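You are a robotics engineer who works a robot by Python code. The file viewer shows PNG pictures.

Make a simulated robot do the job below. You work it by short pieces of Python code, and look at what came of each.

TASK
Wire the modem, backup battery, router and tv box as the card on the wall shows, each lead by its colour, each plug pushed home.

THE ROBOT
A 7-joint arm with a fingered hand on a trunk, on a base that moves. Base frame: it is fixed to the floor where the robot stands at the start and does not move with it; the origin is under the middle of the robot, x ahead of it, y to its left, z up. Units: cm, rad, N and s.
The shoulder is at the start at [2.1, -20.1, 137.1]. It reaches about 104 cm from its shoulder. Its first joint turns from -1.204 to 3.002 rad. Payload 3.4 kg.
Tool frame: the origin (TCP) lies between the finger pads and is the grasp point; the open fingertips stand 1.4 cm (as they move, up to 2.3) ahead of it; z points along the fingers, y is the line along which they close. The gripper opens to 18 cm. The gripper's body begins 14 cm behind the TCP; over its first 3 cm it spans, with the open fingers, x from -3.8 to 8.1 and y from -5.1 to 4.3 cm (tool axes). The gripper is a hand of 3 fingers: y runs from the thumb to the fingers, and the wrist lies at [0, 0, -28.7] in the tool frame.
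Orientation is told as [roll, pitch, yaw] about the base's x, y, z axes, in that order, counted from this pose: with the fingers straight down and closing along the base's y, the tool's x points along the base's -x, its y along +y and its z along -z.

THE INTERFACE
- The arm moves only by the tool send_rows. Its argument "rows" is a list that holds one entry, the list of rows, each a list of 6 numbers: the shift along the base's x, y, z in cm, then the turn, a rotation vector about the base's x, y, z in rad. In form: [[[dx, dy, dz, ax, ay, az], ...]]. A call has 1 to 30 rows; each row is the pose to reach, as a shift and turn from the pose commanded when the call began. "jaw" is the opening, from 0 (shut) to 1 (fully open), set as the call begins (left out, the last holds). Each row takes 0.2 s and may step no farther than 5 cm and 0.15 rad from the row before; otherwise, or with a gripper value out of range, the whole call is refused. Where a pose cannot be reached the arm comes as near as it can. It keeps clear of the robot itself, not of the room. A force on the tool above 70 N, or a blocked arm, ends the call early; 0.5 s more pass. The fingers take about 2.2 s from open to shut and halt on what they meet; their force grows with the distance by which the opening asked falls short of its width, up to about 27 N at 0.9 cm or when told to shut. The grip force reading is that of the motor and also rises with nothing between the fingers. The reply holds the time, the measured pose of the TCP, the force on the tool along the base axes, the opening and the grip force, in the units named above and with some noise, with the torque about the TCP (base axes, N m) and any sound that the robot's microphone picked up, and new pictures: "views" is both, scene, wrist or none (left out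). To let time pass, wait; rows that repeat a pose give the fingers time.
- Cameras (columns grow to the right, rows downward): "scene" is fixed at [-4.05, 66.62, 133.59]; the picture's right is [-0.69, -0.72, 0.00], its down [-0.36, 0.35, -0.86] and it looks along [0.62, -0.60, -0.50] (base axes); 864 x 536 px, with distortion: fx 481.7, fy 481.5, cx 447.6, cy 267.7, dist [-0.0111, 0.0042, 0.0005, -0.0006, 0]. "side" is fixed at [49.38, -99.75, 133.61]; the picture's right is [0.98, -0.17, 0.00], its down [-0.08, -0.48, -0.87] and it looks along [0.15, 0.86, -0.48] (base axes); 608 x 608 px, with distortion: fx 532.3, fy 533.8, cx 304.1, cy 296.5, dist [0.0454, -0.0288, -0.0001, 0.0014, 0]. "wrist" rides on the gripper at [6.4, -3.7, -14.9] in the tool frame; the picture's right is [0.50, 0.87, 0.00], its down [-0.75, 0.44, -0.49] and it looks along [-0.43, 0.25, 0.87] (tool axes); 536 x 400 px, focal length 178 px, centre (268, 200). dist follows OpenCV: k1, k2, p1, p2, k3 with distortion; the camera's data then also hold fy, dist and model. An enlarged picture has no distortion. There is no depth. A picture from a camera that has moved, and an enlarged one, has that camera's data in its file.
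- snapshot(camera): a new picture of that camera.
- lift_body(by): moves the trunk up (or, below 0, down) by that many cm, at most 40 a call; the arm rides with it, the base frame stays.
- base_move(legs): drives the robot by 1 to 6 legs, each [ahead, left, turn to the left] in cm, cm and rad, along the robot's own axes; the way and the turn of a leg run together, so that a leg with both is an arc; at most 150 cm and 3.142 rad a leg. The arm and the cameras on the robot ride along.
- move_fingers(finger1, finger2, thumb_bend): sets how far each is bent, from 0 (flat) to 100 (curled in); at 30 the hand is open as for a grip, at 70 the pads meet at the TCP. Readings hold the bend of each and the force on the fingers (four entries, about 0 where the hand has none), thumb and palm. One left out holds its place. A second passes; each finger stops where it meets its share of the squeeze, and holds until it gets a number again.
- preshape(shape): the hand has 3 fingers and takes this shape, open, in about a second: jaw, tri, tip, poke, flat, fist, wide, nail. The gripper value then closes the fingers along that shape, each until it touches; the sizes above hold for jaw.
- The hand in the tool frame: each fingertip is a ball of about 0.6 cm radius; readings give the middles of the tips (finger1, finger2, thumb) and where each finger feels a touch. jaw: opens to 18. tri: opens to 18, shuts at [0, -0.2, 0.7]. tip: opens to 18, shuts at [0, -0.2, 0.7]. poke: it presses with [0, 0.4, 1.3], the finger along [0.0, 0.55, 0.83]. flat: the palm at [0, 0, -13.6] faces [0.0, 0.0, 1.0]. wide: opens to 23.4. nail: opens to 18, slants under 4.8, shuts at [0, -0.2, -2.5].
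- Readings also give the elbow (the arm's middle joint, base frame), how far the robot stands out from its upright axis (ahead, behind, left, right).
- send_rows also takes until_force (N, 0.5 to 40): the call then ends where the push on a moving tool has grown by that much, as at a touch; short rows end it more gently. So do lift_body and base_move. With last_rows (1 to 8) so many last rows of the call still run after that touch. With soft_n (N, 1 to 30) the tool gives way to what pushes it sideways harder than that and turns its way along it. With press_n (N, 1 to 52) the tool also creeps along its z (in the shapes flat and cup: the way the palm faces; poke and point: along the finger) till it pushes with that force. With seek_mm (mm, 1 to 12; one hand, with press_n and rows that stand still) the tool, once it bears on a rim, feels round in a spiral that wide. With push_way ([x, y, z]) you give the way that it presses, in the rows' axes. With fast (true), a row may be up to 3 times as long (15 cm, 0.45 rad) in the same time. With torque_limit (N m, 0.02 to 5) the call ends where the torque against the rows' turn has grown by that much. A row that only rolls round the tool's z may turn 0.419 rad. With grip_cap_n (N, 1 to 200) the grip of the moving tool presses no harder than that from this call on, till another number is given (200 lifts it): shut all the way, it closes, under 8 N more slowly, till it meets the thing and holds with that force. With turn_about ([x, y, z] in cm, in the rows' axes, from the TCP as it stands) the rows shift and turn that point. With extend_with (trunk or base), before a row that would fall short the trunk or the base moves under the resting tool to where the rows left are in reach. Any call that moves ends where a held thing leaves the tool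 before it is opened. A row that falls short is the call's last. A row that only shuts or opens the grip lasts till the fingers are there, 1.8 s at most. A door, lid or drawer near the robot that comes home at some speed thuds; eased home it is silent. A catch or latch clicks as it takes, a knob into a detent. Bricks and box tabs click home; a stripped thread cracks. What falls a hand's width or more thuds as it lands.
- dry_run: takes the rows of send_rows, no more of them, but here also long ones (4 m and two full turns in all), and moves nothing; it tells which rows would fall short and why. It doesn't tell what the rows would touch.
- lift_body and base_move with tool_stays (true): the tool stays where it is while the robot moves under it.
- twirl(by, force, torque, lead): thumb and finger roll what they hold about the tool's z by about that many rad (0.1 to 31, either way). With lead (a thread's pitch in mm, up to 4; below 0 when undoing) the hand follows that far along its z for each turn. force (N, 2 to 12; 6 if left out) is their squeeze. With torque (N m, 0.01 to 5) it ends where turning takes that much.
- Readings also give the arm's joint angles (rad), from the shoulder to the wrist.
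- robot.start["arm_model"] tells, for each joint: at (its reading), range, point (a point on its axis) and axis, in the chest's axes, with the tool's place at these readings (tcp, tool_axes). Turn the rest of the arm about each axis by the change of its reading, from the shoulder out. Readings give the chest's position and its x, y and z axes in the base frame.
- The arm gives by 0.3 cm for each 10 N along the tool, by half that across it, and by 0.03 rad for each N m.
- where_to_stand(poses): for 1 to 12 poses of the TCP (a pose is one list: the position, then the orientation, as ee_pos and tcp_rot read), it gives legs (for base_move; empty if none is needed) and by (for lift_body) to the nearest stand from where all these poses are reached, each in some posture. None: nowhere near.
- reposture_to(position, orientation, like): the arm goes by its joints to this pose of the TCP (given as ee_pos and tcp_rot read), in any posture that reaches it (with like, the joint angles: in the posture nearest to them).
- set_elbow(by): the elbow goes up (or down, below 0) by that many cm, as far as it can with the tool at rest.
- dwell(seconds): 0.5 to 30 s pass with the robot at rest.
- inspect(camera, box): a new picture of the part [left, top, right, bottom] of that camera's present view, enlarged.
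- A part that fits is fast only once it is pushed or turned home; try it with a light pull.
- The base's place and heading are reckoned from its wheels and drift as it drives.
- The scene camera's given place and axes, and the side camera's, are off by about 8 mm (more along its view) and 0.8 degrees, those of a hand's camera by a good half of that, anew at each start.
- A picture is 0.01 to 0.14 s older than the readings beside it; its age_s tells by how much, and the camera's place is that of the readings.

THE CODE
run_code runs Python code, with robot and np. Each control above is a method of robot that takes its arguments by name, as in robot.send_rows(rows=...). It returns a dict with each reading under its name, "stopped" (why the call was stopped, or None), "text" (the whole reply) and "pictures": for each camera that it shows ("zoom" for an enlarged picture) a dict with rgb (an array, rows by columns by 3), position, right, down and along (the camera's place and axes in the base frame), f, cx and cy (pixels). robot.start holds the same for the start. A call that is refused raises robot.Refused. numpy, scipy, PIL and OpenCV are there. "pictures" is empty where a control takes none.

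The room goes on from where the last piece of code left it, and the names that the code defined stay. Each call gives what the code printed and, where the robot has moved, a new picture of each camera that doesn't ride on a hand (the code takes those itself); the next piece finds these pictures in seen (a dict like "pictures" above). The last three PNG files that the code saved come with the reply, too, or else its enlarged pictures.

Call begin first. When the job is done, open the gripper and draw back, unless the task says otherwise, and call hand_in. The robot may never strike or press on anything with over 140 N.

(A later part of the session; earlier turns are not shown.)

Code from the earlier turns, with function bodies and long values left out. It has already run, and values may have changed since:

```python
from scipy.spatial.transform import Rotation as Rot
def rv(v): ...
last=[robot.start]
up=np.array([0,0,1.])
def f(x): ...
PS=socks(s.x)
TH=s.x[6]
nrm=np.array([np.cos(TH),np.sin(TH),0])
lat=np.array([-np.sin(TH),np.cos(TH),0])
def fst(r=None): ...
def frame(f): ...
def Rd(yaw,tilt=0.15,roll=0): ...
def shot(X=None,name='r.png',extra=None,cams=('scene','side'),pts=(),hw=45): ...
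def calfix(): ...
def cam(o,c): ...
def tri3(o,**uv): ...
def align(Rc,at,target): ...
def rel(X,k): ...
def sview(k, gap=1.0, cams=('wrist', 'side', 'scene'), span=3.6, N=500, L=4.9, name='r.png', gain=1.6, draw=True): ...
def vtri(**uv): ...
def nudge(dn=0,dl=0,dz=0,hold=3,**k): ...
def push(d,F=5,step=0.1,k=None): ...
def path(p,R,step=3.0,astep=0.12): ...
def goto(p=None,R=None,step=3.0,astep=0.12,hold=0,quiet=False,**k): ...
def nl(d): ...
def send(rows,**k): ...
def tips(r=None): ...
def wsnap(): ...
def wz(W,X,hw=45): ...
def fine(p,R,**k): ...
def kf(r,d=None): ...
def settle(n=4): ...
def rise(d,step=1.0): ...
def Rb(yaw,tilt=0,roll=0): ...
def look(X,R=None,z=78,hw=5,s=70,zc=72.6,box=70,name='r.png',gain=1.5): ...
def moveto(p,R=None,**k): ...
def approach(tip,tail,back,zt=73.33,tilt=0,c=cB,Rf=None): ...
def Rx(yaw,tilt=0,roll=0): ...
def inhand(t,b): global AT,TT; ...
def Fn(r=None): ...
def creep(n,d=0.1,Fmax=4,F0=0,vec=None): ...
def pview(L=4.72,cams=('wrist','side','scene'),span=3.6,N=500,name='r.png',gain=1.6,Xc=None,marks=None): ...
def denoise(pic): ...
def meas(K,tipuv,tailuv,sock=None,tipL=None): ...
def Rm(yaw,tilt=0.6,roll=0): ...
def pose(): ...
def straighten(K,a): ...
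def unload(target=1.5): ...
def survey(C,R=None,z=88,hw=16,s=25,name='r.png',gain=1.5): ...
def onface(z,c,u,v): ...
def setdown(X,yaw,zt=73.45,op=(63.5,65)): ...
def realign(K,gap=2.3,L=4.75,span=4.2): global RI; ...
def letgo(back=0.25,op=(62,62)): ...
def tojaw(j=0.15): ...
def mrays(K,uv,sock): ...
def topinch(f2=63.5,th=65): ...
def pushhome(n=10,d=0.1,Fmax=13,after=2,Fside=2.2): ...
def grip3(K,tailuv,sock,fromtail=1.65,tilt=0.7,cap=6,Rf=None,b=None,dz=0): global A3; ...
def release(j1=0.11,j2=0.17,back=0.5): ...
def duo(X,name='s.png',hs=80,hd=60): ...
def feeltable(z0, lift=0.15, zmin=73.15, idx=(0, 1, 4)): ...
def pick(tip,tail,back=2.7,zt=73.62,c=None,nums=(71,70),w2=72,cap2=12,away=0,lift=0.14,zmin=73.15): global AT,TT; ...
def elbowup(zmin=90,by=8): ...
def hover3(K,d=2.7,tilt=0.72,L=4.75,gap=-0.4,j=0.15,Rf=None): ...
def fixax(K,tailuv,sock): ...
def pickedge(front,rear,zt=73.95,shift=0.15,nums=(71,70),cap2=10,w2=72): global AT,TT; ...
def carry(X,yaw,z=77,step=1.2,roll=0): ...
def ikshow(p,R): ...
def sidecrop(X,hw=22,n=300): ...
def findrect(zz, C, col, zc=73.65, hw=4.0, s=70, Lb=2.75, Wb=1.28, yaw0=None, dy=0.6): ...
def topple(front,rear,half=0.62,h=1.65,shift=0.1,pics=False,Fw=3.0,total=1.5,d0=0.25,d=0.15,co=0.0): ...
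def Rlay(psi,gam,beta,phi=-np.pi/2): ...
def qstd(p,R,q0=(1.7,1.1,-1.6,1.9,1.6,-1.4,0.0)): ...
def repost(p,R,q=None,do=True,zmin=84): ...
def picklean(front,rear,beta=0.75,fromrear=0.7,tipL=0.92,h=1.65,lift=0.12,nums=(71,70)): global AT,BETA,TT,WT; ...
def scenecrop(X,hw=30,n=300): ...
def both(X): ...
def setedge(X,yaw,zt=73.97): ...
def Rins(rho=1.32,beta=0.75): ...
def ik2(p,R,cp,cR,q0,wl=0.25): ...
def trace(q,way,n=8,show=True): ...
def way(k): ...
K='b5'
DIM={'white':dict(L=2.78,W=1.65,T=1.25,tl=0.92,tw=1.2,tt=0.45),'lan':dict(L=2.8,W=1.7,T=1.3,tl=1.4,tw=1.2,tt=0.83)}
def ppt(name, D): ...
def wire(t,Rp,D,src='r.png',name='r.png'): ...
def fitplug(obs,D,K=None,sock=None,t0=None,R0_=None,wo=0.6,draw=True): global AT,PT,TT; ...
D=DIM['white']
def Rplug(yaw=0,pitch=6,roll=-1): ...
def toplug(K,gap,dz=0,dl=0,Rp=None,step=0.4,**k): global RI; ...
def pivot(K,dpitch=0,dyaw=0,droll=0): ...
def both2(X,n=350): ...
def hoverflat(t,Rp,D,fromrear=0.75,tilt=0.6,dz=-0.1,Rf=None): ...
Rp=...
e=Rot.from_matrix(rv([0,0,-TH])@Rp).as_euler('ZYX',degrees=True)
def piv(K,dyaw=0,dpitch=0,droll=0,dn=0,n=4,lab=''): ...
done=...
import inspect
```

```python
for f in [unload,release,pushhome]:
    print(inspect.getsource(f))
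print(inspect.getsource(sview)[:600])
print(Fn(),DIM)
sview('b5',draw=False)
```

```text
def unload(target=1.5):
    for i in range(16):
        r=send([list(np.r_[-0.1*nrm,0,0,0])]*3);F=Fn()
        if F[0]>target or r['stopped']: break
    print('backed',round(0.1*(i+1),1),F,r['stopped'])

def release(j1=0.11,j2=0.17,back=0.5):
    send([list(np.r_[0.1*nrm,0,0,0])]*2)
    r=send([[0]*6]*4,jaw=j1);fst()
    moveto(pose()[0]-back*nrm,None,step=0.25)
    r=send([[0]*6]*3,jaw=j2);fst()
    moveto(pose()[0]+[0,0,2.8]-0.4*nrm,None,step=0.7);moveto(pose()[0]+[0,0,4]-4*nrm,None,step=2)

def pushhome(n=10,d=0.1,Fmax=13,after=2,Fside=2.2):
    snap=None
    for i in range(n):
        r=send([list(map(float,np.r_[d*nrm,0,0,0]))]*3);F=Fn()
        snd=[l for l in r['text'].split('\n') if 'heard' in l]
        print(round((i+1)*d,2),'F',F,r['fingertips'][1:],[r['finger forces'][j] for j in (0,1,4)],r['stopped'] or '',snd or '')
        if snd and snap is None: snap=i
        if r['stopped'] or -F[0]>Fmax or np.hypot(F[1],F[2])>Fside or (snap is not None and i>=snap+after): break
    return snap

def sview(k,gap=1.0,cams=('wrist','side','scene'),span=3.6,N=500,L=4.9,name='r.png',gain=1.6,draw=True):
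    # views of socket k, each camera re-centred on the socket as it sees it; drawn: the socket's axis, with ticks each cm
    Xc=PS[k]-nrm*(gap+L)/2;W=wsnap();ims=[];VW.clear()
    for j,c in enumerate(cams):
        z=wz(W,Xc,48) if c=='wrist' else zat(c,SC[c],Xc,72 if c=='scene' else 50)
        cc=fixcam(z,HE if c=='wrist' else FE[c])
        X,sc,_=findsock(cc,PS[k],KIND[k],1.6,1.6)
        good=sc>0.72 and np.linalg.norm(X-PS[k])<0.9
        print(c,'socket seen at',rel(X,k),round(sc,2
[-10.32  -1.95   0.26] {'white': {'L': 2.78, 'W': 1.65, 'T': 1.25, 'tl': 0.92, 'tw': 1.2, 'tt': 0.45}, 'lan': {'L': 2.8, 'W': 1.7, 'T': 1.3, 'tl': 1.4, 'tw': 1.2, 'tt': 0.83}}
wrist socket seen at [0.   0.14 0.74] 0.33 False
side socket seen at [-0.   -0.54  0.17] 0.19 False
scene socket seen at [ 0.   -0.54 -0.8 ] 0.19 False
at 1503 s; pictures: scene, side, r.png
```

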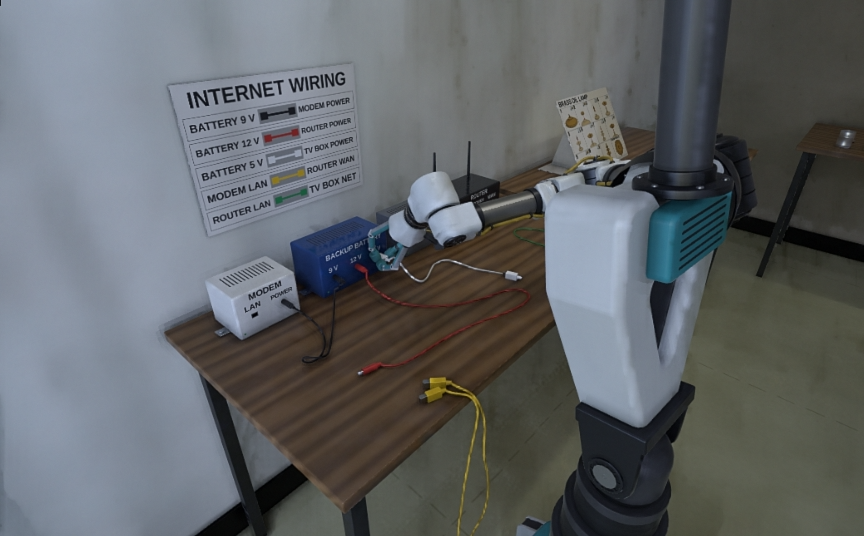

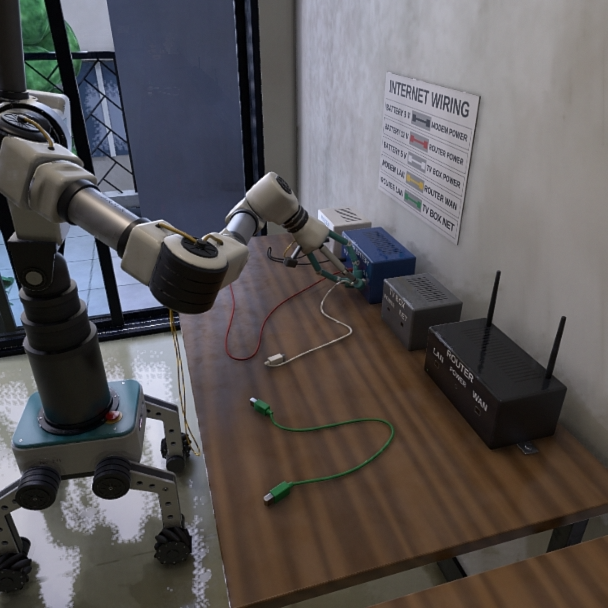

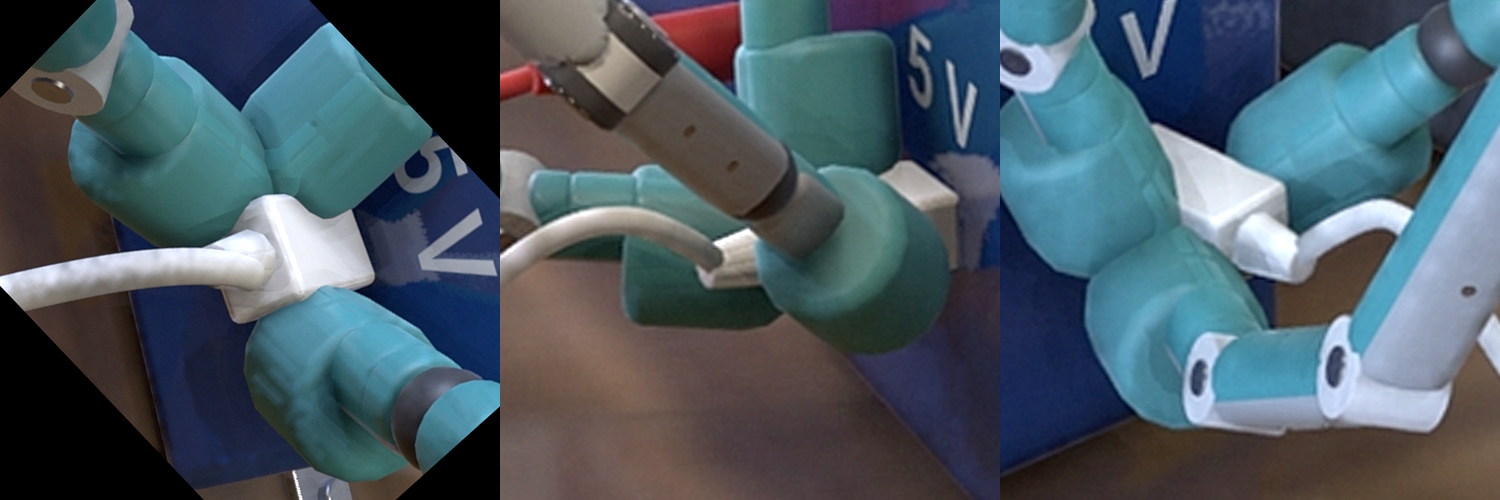

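```python
pushhome(2,Fmax=13.5,Fside=4.5)
unload(1.0)
release(j1=0.15,j2=0.2,back=0.6)
sview('b5',draw=False,gap=0)
```

```text
0.1 F [-12.16  -1.91   0.36] [[-0.09, 0.45, 0.3], [0.03, -1.87, 0.58]] [22.6, 0.0, 22.3]  
0.2 F [-13.98  -1.71   0.81] [[-0.09, 0.45, 0.3], [0.03, -1.87, 0.58]] [23.0, 0.1, 22.4]  
backed 0.8 [ 1.37 -2.26 -0.18] None
   [69.0, 70.0, 62.0] [[0.83, 0.49, 0.51], [-0.34, 0.58, 0.42], [0.03, -2.15, 0.52]] [0.7, 0.0, 0.0, 0.1, 0.5, 0.0] [[0.57, 0.1, 0.55], None, [-0.03, -1.6, 0.45]] F [1.1, -0.6, 0.5] [81.04, 7.09, 77.11]
t 1513.8 p [80.49, 7.16, 77.16] e [-0.056, -0.733, 0.104] F [0.2, 0.8, 0.5] w 2.62 gf 0.1 ff [0.8, 0.5, 0.0, 0.0, 0.7, 0.0] stop None
   [62.0, 62.0, 62.0] [[2.14, 1.2, 0.71], [-2.02, 1.2, 0.67], [0.01, -2.39, 0.73]] [0.0, 0.0, 0.1, 0.1, 0.1, 0.1] None F [0.9, -0.1, -0.6] [80.49, 7.13, 77.18]
t 1516.4 p [80.11, 7.04, 79.99] e [-0.061, -0.73, 0.106] F [-0.2, 0.3, -0.4] w 3.75 gf 0.1 ff [0.0, 0.0, 0.1, 0.0, 0.0, 0.0] stop None
t 1517.7 p [76.08, 6.63, 83.95] e [-0.058, -0.734, 0.106] F [-0.6, -0.3, -0.1] w 3.75 gf 0.2 ff [0.1, 0.0, 0.1, 0.0, 0.0, 0.0] stop None
wrist socket seen at [ 0.   -0.1   0.69] 0.17 False
side socket seen at [-0.    0.31  0.77] 0.19 False
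scene socket seen at [-0.   -0.02  0.8 ] 0.2 False
at 1518 s; pictures: scene, side, r.png
```

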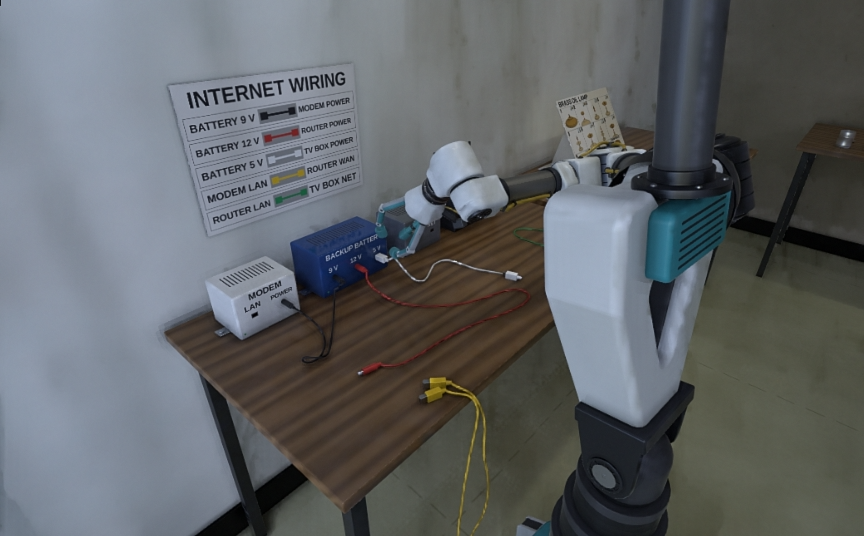

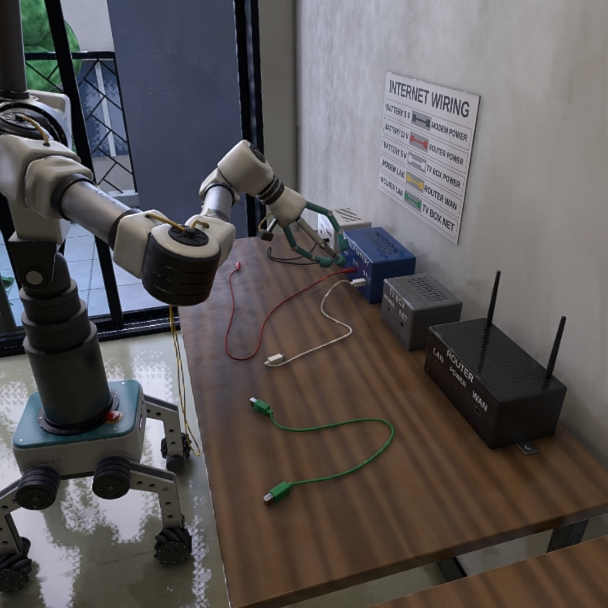

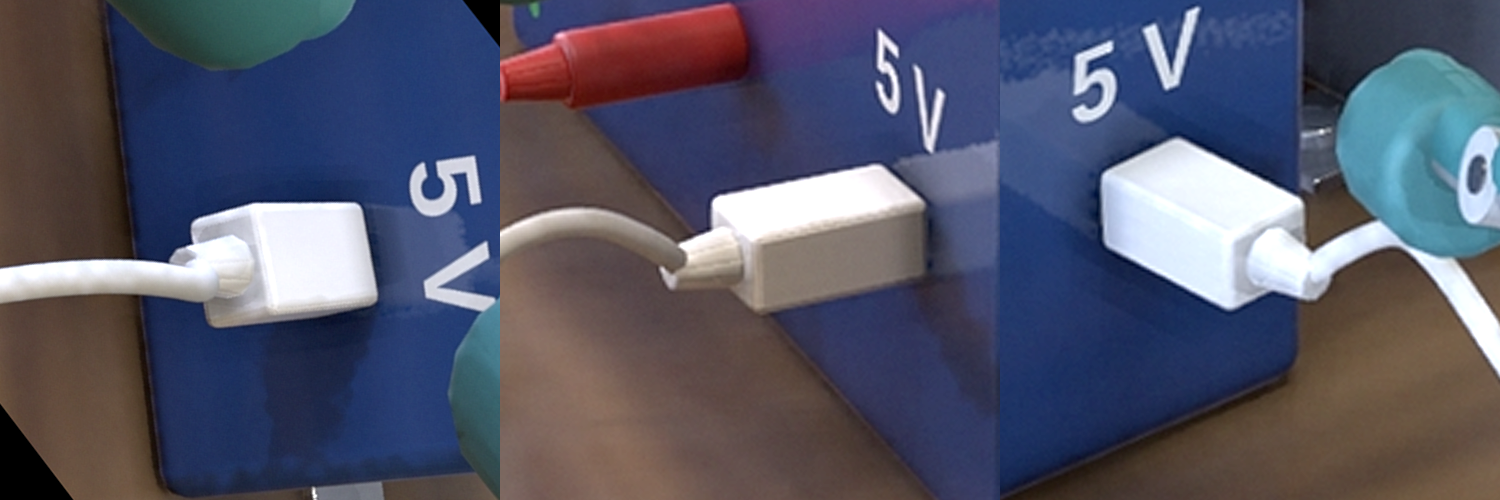

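```python
moveto(np.array([66,-4,90.]),Rb(0.4))
print(last[0]['joint angles'],last[0]['elbow'])
topinch()
survey([67,-10],R=Rb(0.4),z=90,hw=18,s=25)
```

```text
t 1523.5 p [66.19, -3.82, 90.07] e [-0.003, -0.008, -2.248] F [-0.4, 0.5, 0.8] w 3.75 gf 0.0 ff [0.1, 0.0, 0.0, 0.1, 0.0, 0.1] stop None
[1.878, 0.944, -1.539, 2.072, 1.723, -1.672, 1.808] [41.98, -31.23, 115.37]
   [100.0, 100.0, 70.0] [[-2.66, -1.29, -18.74], [3.78, -3.26, -8.4], [-0.03, 5.54, -0.95]] [0.0, 0.0, 0.0, 0.0, 0.0, 0.0] None F [0.0, 0.4, 0.3] [66.19, -3.76, 90.08]
   [100.0, 63.0, 65.0] [[-2.66, -1.29, -18.74], [-1.9, 1.15, 0.76], [-0.03, -1.83, 0.77]] [0.1, 0.1, 0.1, 0.0, 0.0, 0.0] None F [0.6, 0.0, -0.9] [66.19, -3.76, 90.07]
t 1537.2 p [66.59, -14.33, 89.94] e [-0.001, -0.001, -2.249] F [0.0, 0.4, -0.6] w 18.16 gf 0.0 ff [0.0, 0.0, 0.0, 0.0, 0.0, 0.0] stop None
at 1537 s; pictures: scene, side, r.png
```

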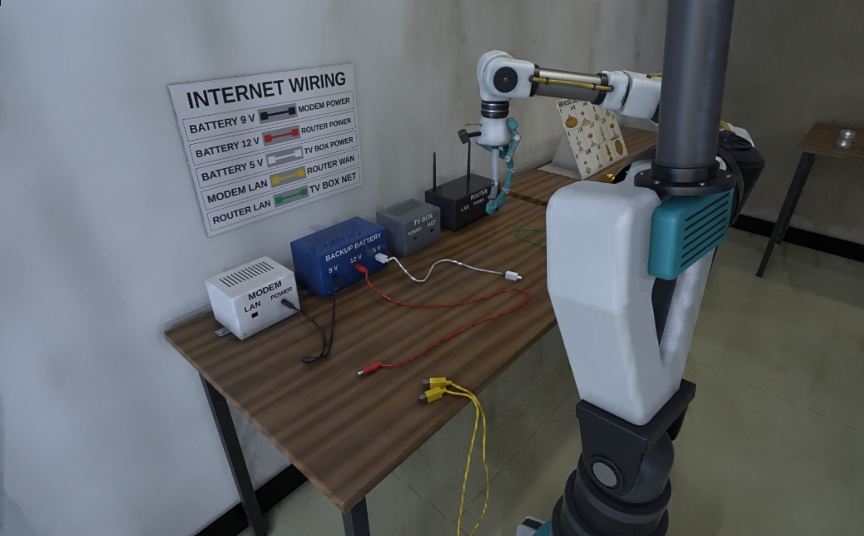

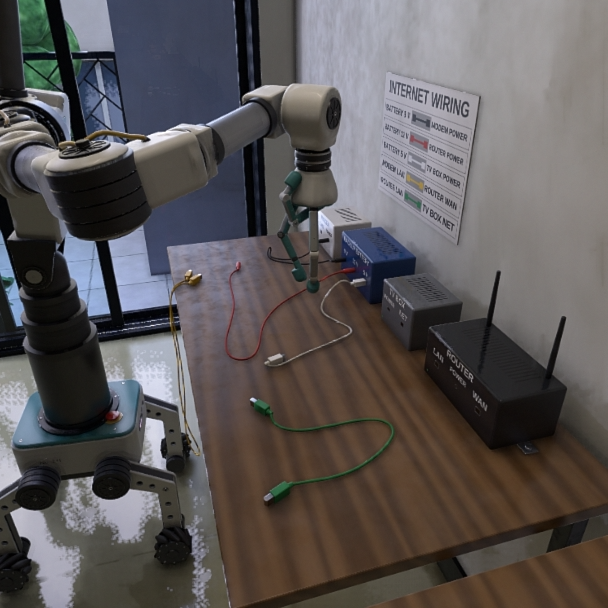

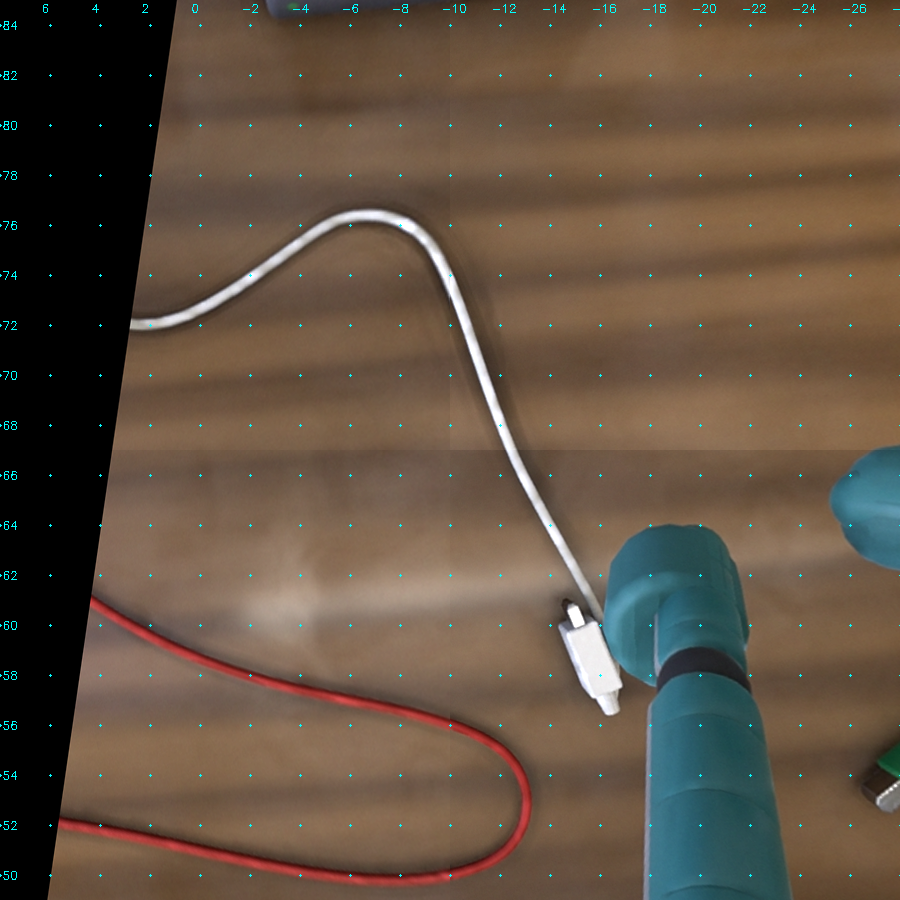

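```python
zz,C,im=look([58.7,-15.7],Rb(0.4),z=79,zc=73.65,hw=5,s=80)
fr,re_=findrect(zz,C,'white',hw=4,yaw0=0.4);print(fr,re_)
sidecrop if 0 else None
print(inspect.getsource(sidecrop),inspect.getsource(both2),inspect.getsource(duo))
```

```text
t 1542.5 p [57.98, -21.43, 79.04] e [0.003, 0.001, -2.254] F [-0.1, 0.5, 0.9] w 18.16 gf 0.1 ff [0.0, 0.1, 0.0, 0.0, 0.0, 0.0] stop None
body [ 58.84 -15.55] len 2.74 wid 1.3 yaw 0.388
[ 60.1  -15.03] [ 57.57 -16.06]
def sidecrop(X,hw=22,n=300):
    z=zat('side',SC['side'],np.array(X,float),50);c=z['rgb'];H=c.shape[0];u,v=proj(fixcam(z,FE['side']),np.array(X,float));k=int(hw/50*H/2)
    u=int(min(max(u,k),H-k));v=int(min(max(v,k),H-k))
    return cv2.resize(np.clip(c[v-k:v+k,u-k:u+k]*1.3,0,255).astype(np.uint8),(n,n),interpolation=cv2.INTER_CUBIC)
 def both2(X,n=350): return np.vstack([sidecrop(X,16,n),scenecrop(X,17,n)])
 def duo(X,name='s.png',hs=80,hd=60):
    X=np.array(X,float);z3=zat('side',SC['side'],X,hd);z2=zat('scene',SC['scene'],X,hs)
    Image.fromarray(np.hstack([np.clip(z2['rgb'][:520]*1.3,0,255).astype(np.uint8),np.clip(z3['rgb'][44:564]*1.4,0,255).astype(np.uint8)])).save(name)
at 1543 s; pictures: scene, side, r.png
```

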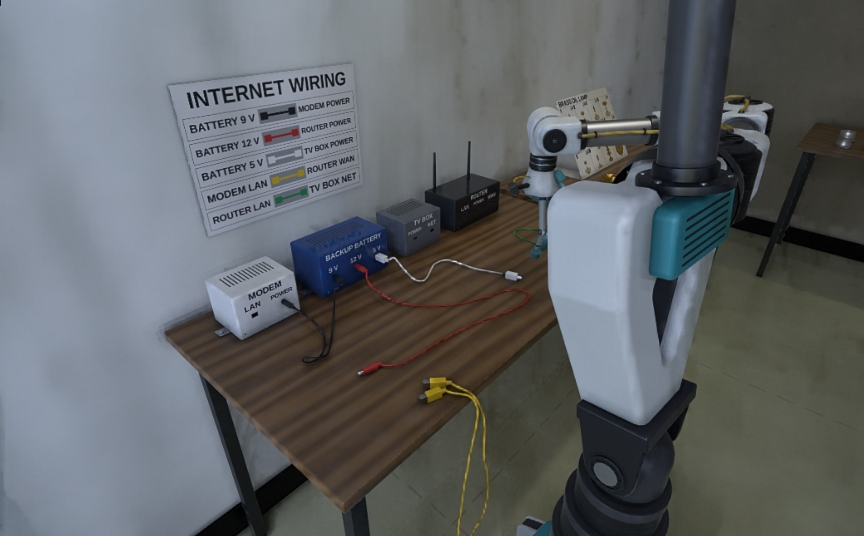

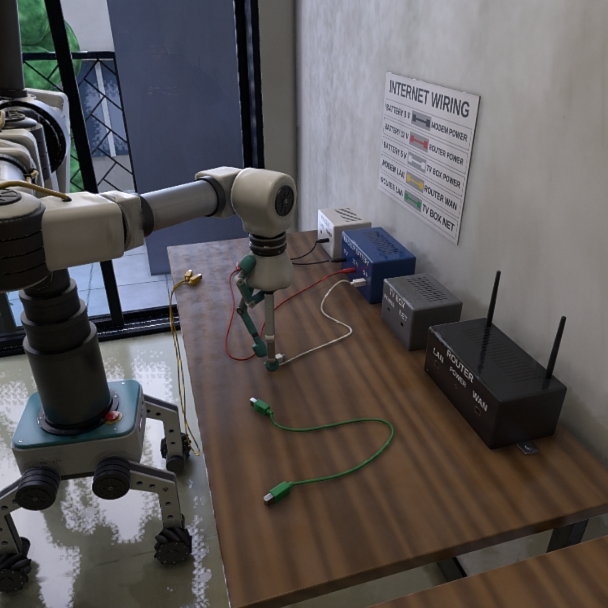

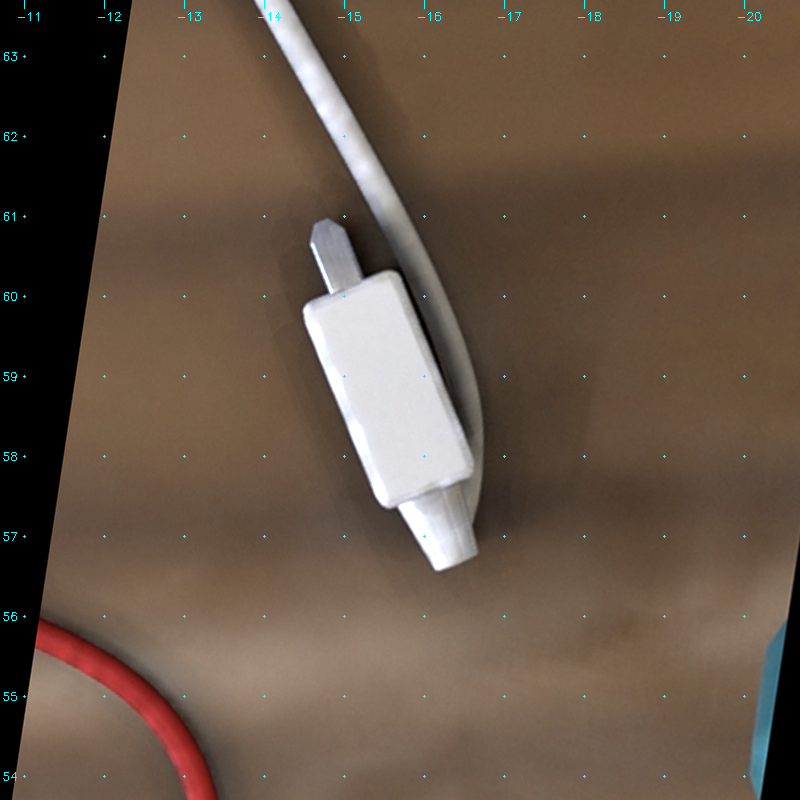

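```python
pickedge(fr,re_,zt=74.03)
carry([58.7,-15.6],0.39,79.5)
carry([55,-22],0.2,79.5)
duo([62,-14,74],hs=110,hd=110)
```

```text
t 1547.9 p [59.29, -15.12, 74.11] e [-0.001, -0.001, -2.263] F [-0.7, 0.4, -0.3] w 18.16 gf 0.1 ff [0.0, 0.0, 0.0, 0.0, 0.0, 0.0] stop None
   [100.0, 63.0, 65.0] [[-2.66, -1.29, -18.74], [-1.9, 1.15, 0.76], [-0.03, -1.83, 0.77]] [0.0, 0.0, 0.0, 0.0, 0.0, 0.0] None F [-0.7, 0.4, -0.3] [59.29, -15.12, 74.11]
   [100.0, 66.0, 70.0] [[-2.66, -1.29, -18.74], [-1.18, 0.89, 0.69], [0.02, -0.95, 0.8]] [0.0, 3.7, 0.0, 0.0, 3.7, 0.0] [None, [-1.04, 0.59, 0.77], [-0.2, -0.45, 0.79]] F [1.0, 1.2, 0.3] [59.29, -15.13, 74.11]
t 1551.6 p [59.39, -14.81, 75.17] e [-0.001, -0.001, -2.262] F [0.6, 0.4, -0.3] w 18.25 gf 3.4 ff [0.1, 3.8, 0.1, 0.0, 3.7, 0.1] stop None
   [100.0, 66.0, 70.0] [[-2.66, -1.29, -18.74], [-1.13, 0.99, 0.76], [0.02, -0.95, 0.8]] [0.1, 3.8, 0.1, 0.0, 3.7, 0.1] [None, [-1.03, 0.53, 0.86], [-0.25, -0.51, 0.78]] F [0.6, 0.4, -0.3] [59.39, -14.81, 75.17]
   [100.0, 66.0, 70.0] [[-2.66, -1.29, -18.74], [-1.34, 0.96, 0.81], [-0.01, -0.72, 0.75]] [0.0, 5.9, 0.0, 0.0, 5.9, 0.0] [None, [-1.12, 0.67, 0.8], [-0.22, -0.36, 0.77]] F [0.0, -2.1, 0.2] [59.39, -14.81, 75.17]
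t 1555.2 p [59.41, -15.04, 80.27] e [-0.001, -0.001, -2.262] F [-0.2, 0.7, -0.3] w 18.15 gf 6.0 ff [0.1, 6.1, 0.0, 0.0, 6.0, 0.0] stop None
   [100.0, 65.0, 70.0] [[-2.66, -1.29, -18.74], [-1.42, 0.84, 0.85], [0.03, -0.58, 0.69]] [0.1, 6.1, 0.0, 0.0, 6.0, 0.0] [None, [-1.2, 0.63, 0.8], [-0.31, -0.25, 0.78]] F [-0.2, 0.7, -0.3] [59.41, -15.04, 80.27]
t 1557.2 p [55.78, -21.59, 80.09] e [0.002, 0.004, -2.454] F [-0.2, 0.3, 0.3] w 18.15 gf 6.1 ff [0.0, 6.2, 0.0, 0.0, 6.3, 0.0] stop None
   [100.0, 65.0, 70.0] [[-2.66, -1.29, -18.74], [-1.42, 0.84, 0.85], [0.03, -0.58, 0.69]] [0.0, 6.2, 0.0, 0.0, 6.3, 0.0] [None, [-1.19, 0.63, 0.78], [-0.33, -0.33, 0.79]] F [-0.2, 0.3, 0.3] [55.78, -21.59, 80.09]
at 1557 s; pictures: scene, side, s.png
```

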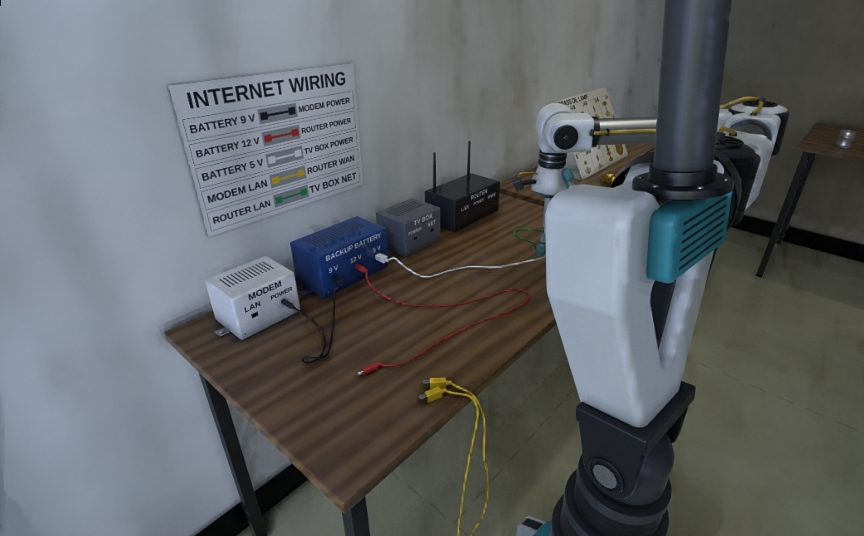

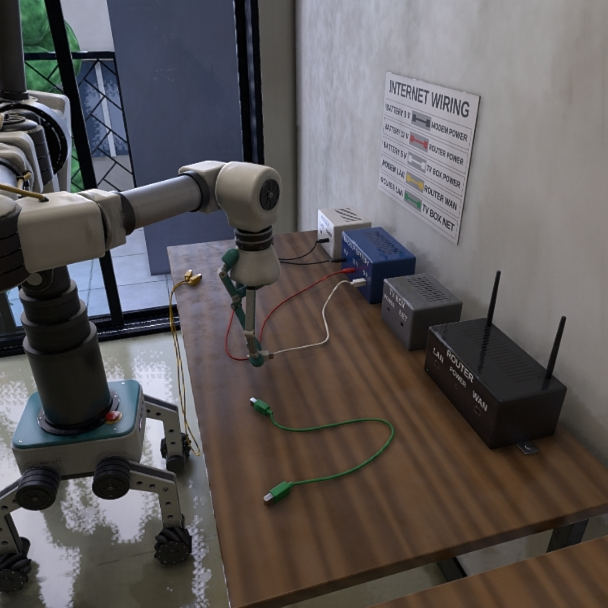

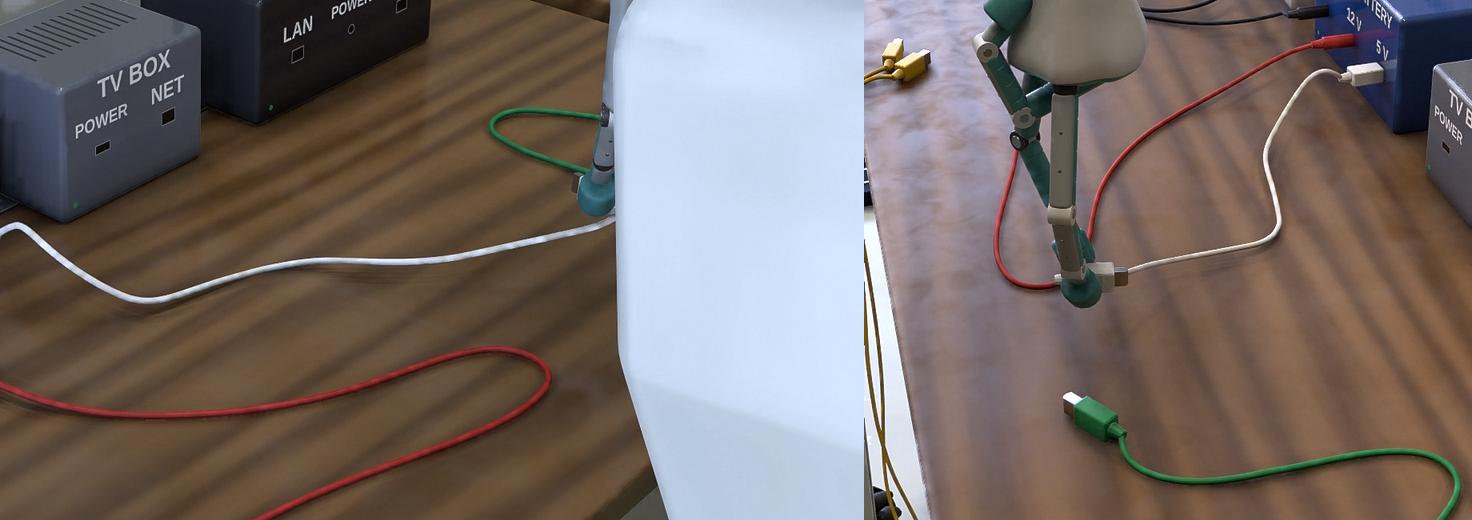

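```python
carry([49.5,-20.5],0.1,78.0)
print(Fn())
carry([54,-24],0.0,76.8)
carry([60,-24.5],0.0,76.5)
carry([66,-22],0.2,76.3)
duo([64,-12,74],hs=110,hd=110)
```

```text
t 1558.7 p [50.27, -20.23, 78.72] e [0.004, 0.009, -2.546] F [0.2, -0.3, 0.0] w 18.15 gf 5.7 ff [0.0, 6.1, 0.1, 0.0, 6.2, 0.0] stop None
   [100.0, 65.0, 70.0] [[-2.66, -1.29, -18.74], [-1.42, 0.84, 0.85], [0.03, -0.58, 0.69]] [0.0, 6.1, 0.1, 0.0, 6.2, 0.0] [None, [-1.2, 0.59, 0.77], [-0.23, -0.39, 0.76]] F [0.2, -0.3, 0.0] [50.27, -20.23, 78.72]
[ 0.17 -0.32  0.  ]
t 1560.3 p [54.77, -23.57, 77.44] e [-0.001, -0.005, -2.651] F [-0.4, 0.1, 0.4] w 18.15 gf 6.0 ff [0.0, 6.2, 0.0, 0.1, 6.1, 0.0] stop None
   [100.0, 65.0, 70.0] [[-2.66, -1.29, -18.74], [-1.42, 0.84, 0.85], [0.03, -0.58, 0.69]] [0.0, 6.2, 0.0, 0.1, 6.1, 0.0] [None, [-1.19, 0.53, 0.81], [-0.27, -0.28, 0.83]] F [-0.4, 0.1, 0.4] [54.77, -23.57, 77.44]
t 1562.0 p [60.7, -24.18, 77.35] e [0.001, -0.006, -2.651] F [-0.4, 0.1, 0.3] w 18.15 gf 6.2 ff [0.0, 6.1, 0.0, 0.0, 6.0, 0.0] stop None
   [100.0, 65.0, 70.0] [[-2.66, -1.29, -18.74], [-1.42, 0.84, 0.85], [0.03, -0.58, 0.69]] [0.0, 6.1, 0.0, 0.0, 6.0, 0.0] [None, [-1.19, 0.61, 0.71], [-0.34, -0.31, 0.86]] F [-0.4, 0.1, 0.3] [60.7, -24.18, 77.35]
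t 1563.7 p [66.87, -21.51, 77.01] e [-0.003, 0.001, -2.458] F [0.1, 0.7, -0.1] w 18.15 gf 6.0 ff [0.0, 6.1, 0.1, 0.0, 6.1, 0.1] stop None
   [100.0, 65.0, 70.0] [[-2.66, -1.29, -18.74], [-1.42, 0.84, 0.85], [0.03, -0.58, 0.69]] [0.0, 6.1, 0.1, 0.0, 6.1, 0.1] [None, [-1.17, 0.61, 0.84], [-0.29, -0.36, 0.77]] F [0.1, 0.7, -0.1] [66.87, -21.51, 77.01]
at 1564 s; pictures: scene, side, s.png
```

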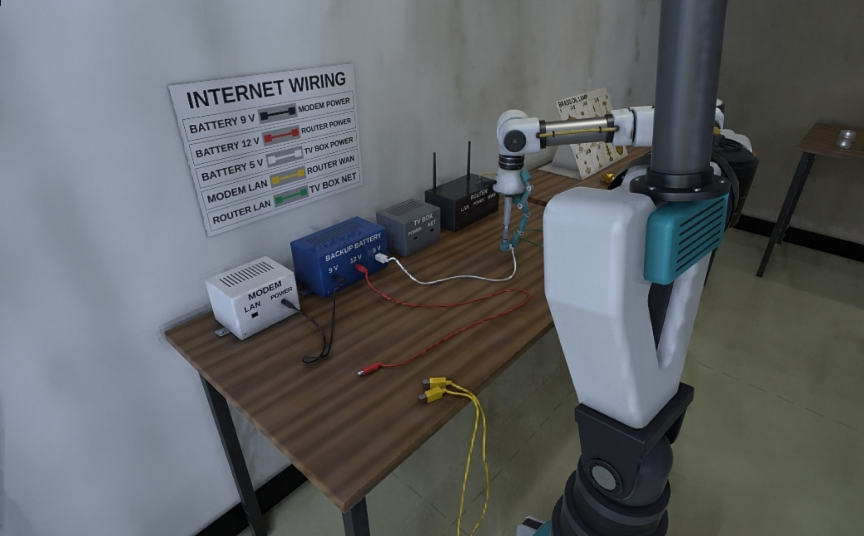

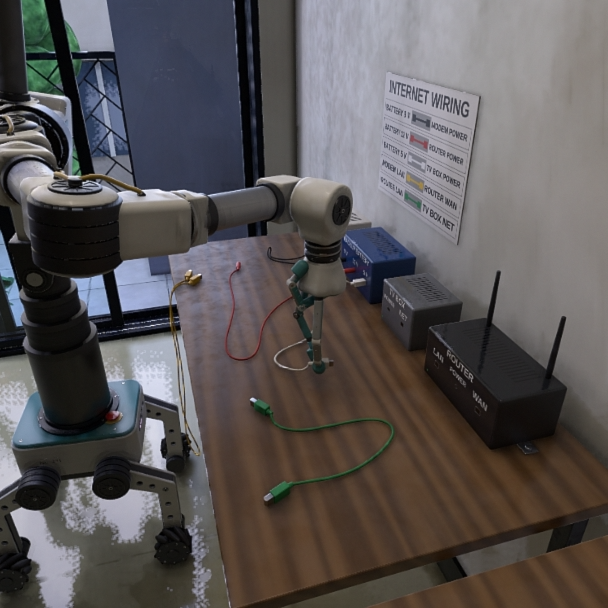

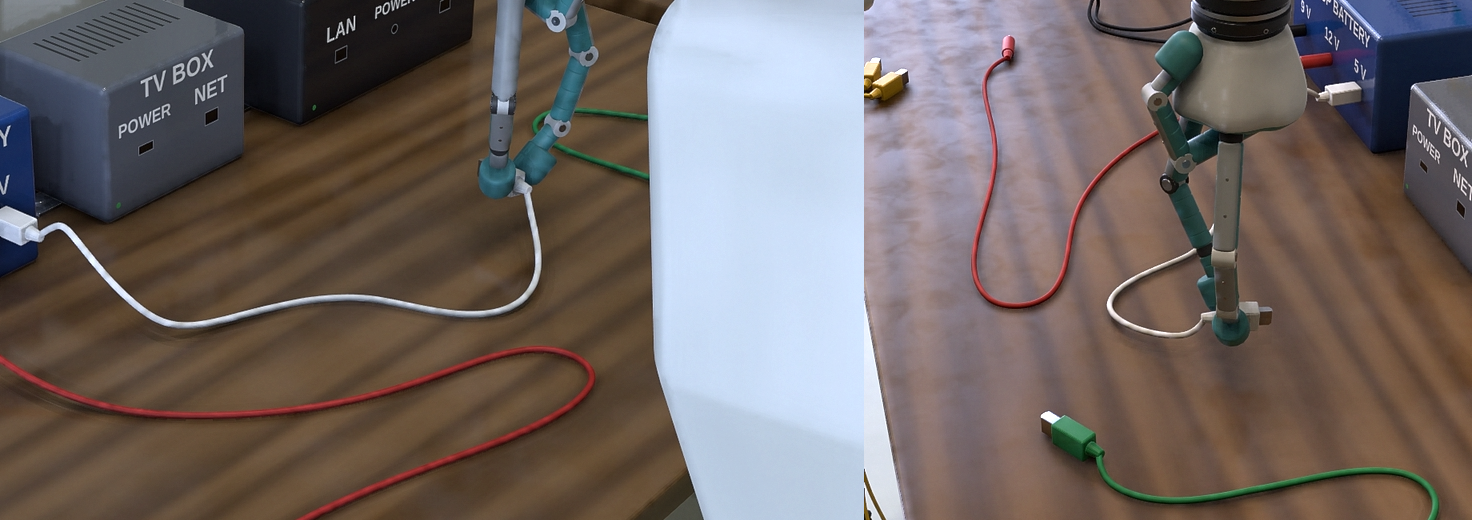

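```python
setedge([69.5,-17.5],0.55,zt=74.05)
zz,C,im=look([69.5,-17.5],Rb(0.55),z=79,zc=73.65,hw=5,s=80)
fr,re_=findrect(zz,C,'white',hw=4,yaw0=0.55);print(fr,re_)
```

```text
t 1565.3 p [70.18, -16.81, 76.7] e [0.0, 0.004, -2.094] F [-0.1, -0.3, -0.4] w 18.15 gf 5.9 ff [0.0, 6.2, 0.0, 0.0, 6.2, 0.1] stop None
   [100.0, 65.0, 70.0] [[-2.66, -1.29, -18.74], [-1.46, 0.94, 0.71], [0.03, -0.58, 0.69]] [0.0, 6.2, 0.0, 0.0, 6.2, 0.1] [None, [-1.22, 0.55, 0.77], [-0.31, -0.32, 0.77]] F [-0.1, -0.3, -0.4] [70.18, -16.81, 76.7]
t 1567.1 p [70.06, -16.73, 74.1] e [-0.002, 0.005, -2.1] F [-0.6, -0.2, 1.7] w 18.14 gf 5.8 ff [0.0, 6.3, 0.0, 0.1, 6.0, 0.0] stop None
   [100.0, 63.0, 65.0] [[-2.66, -1.29, -18.74], [-1.89, 1.1, 0.86], [-0.03, -1.75, 0.69]] [0.1, 0.0, 0.1, 0.1, 0.0, 0.0] None F [-0.1, -0.4, -0.2] [70.08, -16.82, 74.05]
t 1574.3 p [69.81, -23.3, 78.97] e [0.004, 0.0, -2.103] F [-0.1, 1.2, 0.0] w 18.14 gf 0.0 ff [0.0, 0.0, 0.0, 0.1, 0.0, 0.0] stop None
body [ 69.94 -17.57] len 2.75 wid 1.32 yaw 0.364
[ 71.23 -17.08] [ 68.66 -18.06]
at 1574 s; pictures: scene, side, r.png
```

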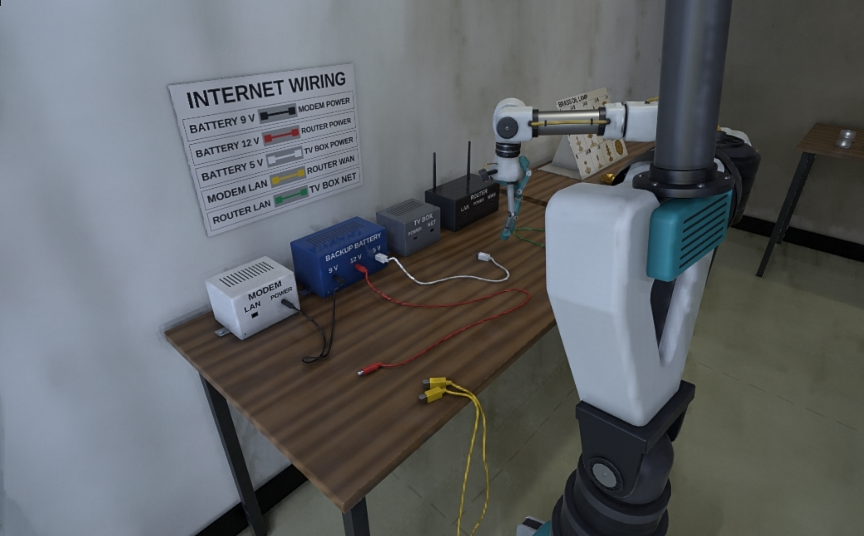

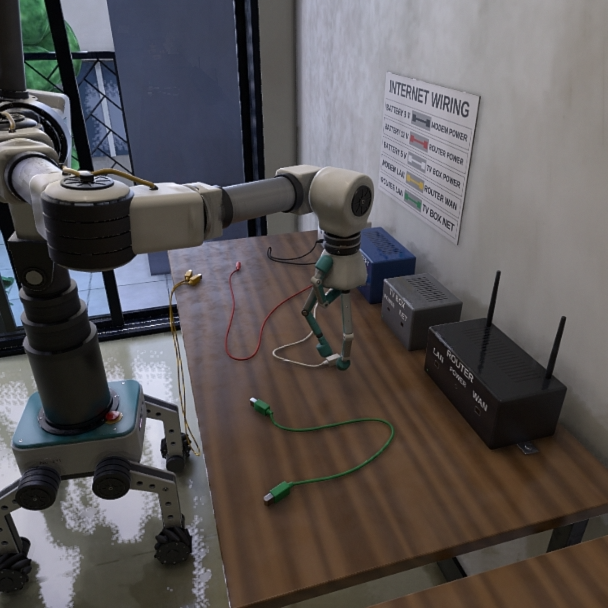

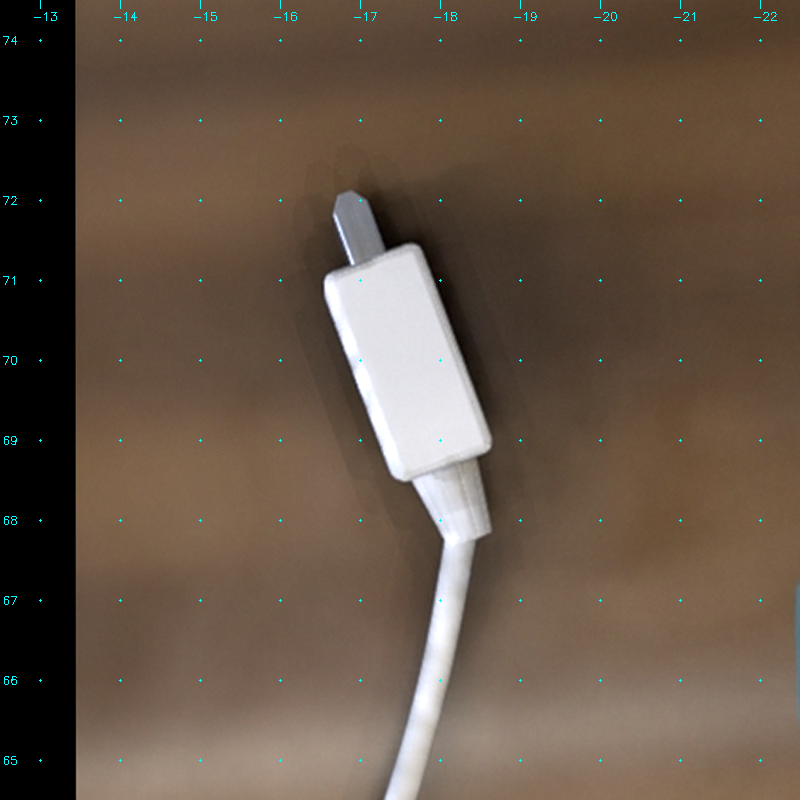

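```python
ikshow(np.array([69,-18,74.]),Rb(0.364,0.8))
picklean(fr,re_,beta=0.8,fromrear=0.9,tipL=0.92,h=1.65)
rise(5)
print(last[0]['joint angles'],last[0]['elbow'])
pview()
```

```text
[ 1.42  1.56 -1.92  2.15  0.42 -0.35  2.03] 0.0 elbow [ 20.22 -39.76 109.43] wrist [ 49.95 -25.21  94.  ]
t 1576.5 p [69.46, -17.5, 79.41] e [0.446, 0.689, -2.123] F [0.5, 0.2, 0.1] w 18.14 gf 0.1 ff [0.0, 0.1, 0.0, 0.1, 0.0, 0.0] stop None
t 1579.9 p [69.64, -17.56, 75.33] e [0.454, 0.685, -2.125] F [0.4, -0.3, 0.3] w 18.14 gf 0.0 ff [0.0, 0.1, 0.0, 0.0, 0.0, 0.0] stop None
t 1581.2 p [69.41, -17.55, 74.37] e [0.453, 0.684, -2.116] F [0.0, -0.4, -0.1] w 18.14 gf 0.0 ff [0.0, 0.0, 0.0, 0.1, 0.1, 0.0] stop None
  table felt at 74.03 1.3 [None, [-2.1, 0.76, 1.43], None]
pinch height 1.29088996201898
   [100.0, 65.0, 70.0] [[-2.66, -1.29, -18.74], [-1.37, 0.9, 0.85], [-0.05, -0.68, 0.67]] [0.0, 3.7, 0.0, 0.1, 3.8, 0.0] [None, [-1.07, 0.76, 0.85], [-0.3, -0.37, 0.81]] F [-0.1, 0.0, 0.1] [69.57, -17.41, 74.18]
t 1589.0 p [69.4, -17.42, 75.16] e [0.451, 0.685, -2.116] F [0.8, -0.2, 0.6] w 18.13 gf 3.8 ff [0.0, 3.8, 0.1, 0.1, 3.7, 0.0] stop None
   [100.0, 65.0, 70.0] [[-2.66, -1.29, -18.74], [-1.37, 0.9, 0.85], [-0.05, -0.68, 0.67]] [0.0, 3.8, 0.1, 0.1, 3.7, 0.0] [None, [-1.19, 0.7, 0.8], [-0.29, -0.28, 0.77]] F [0.8, -0.2, 0.6] [69.4, -17.42, 75.16]
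   [100.0, 65.0, 70.0] [[-2.66, -1.29, -18.74], [-1.44, 1.0, 0.72], [-0.01, -0.6, 0.73]] [0.0, 5.8, 0.0, 0.0, 5.6, 0.1] [None, [-1.05, 0.7, 0.76], [-0.27, -0.36, 0.72]] F [0.8, -0.4, -1.3] [69.41, -17.42, 75.17]
[1.388, 1.616, -1.695, 2.285, 0.731, -0.508, 1.801] [18.6, -40.33, 110.62]
at 1593 s; pictures: scene, side, r.png
```

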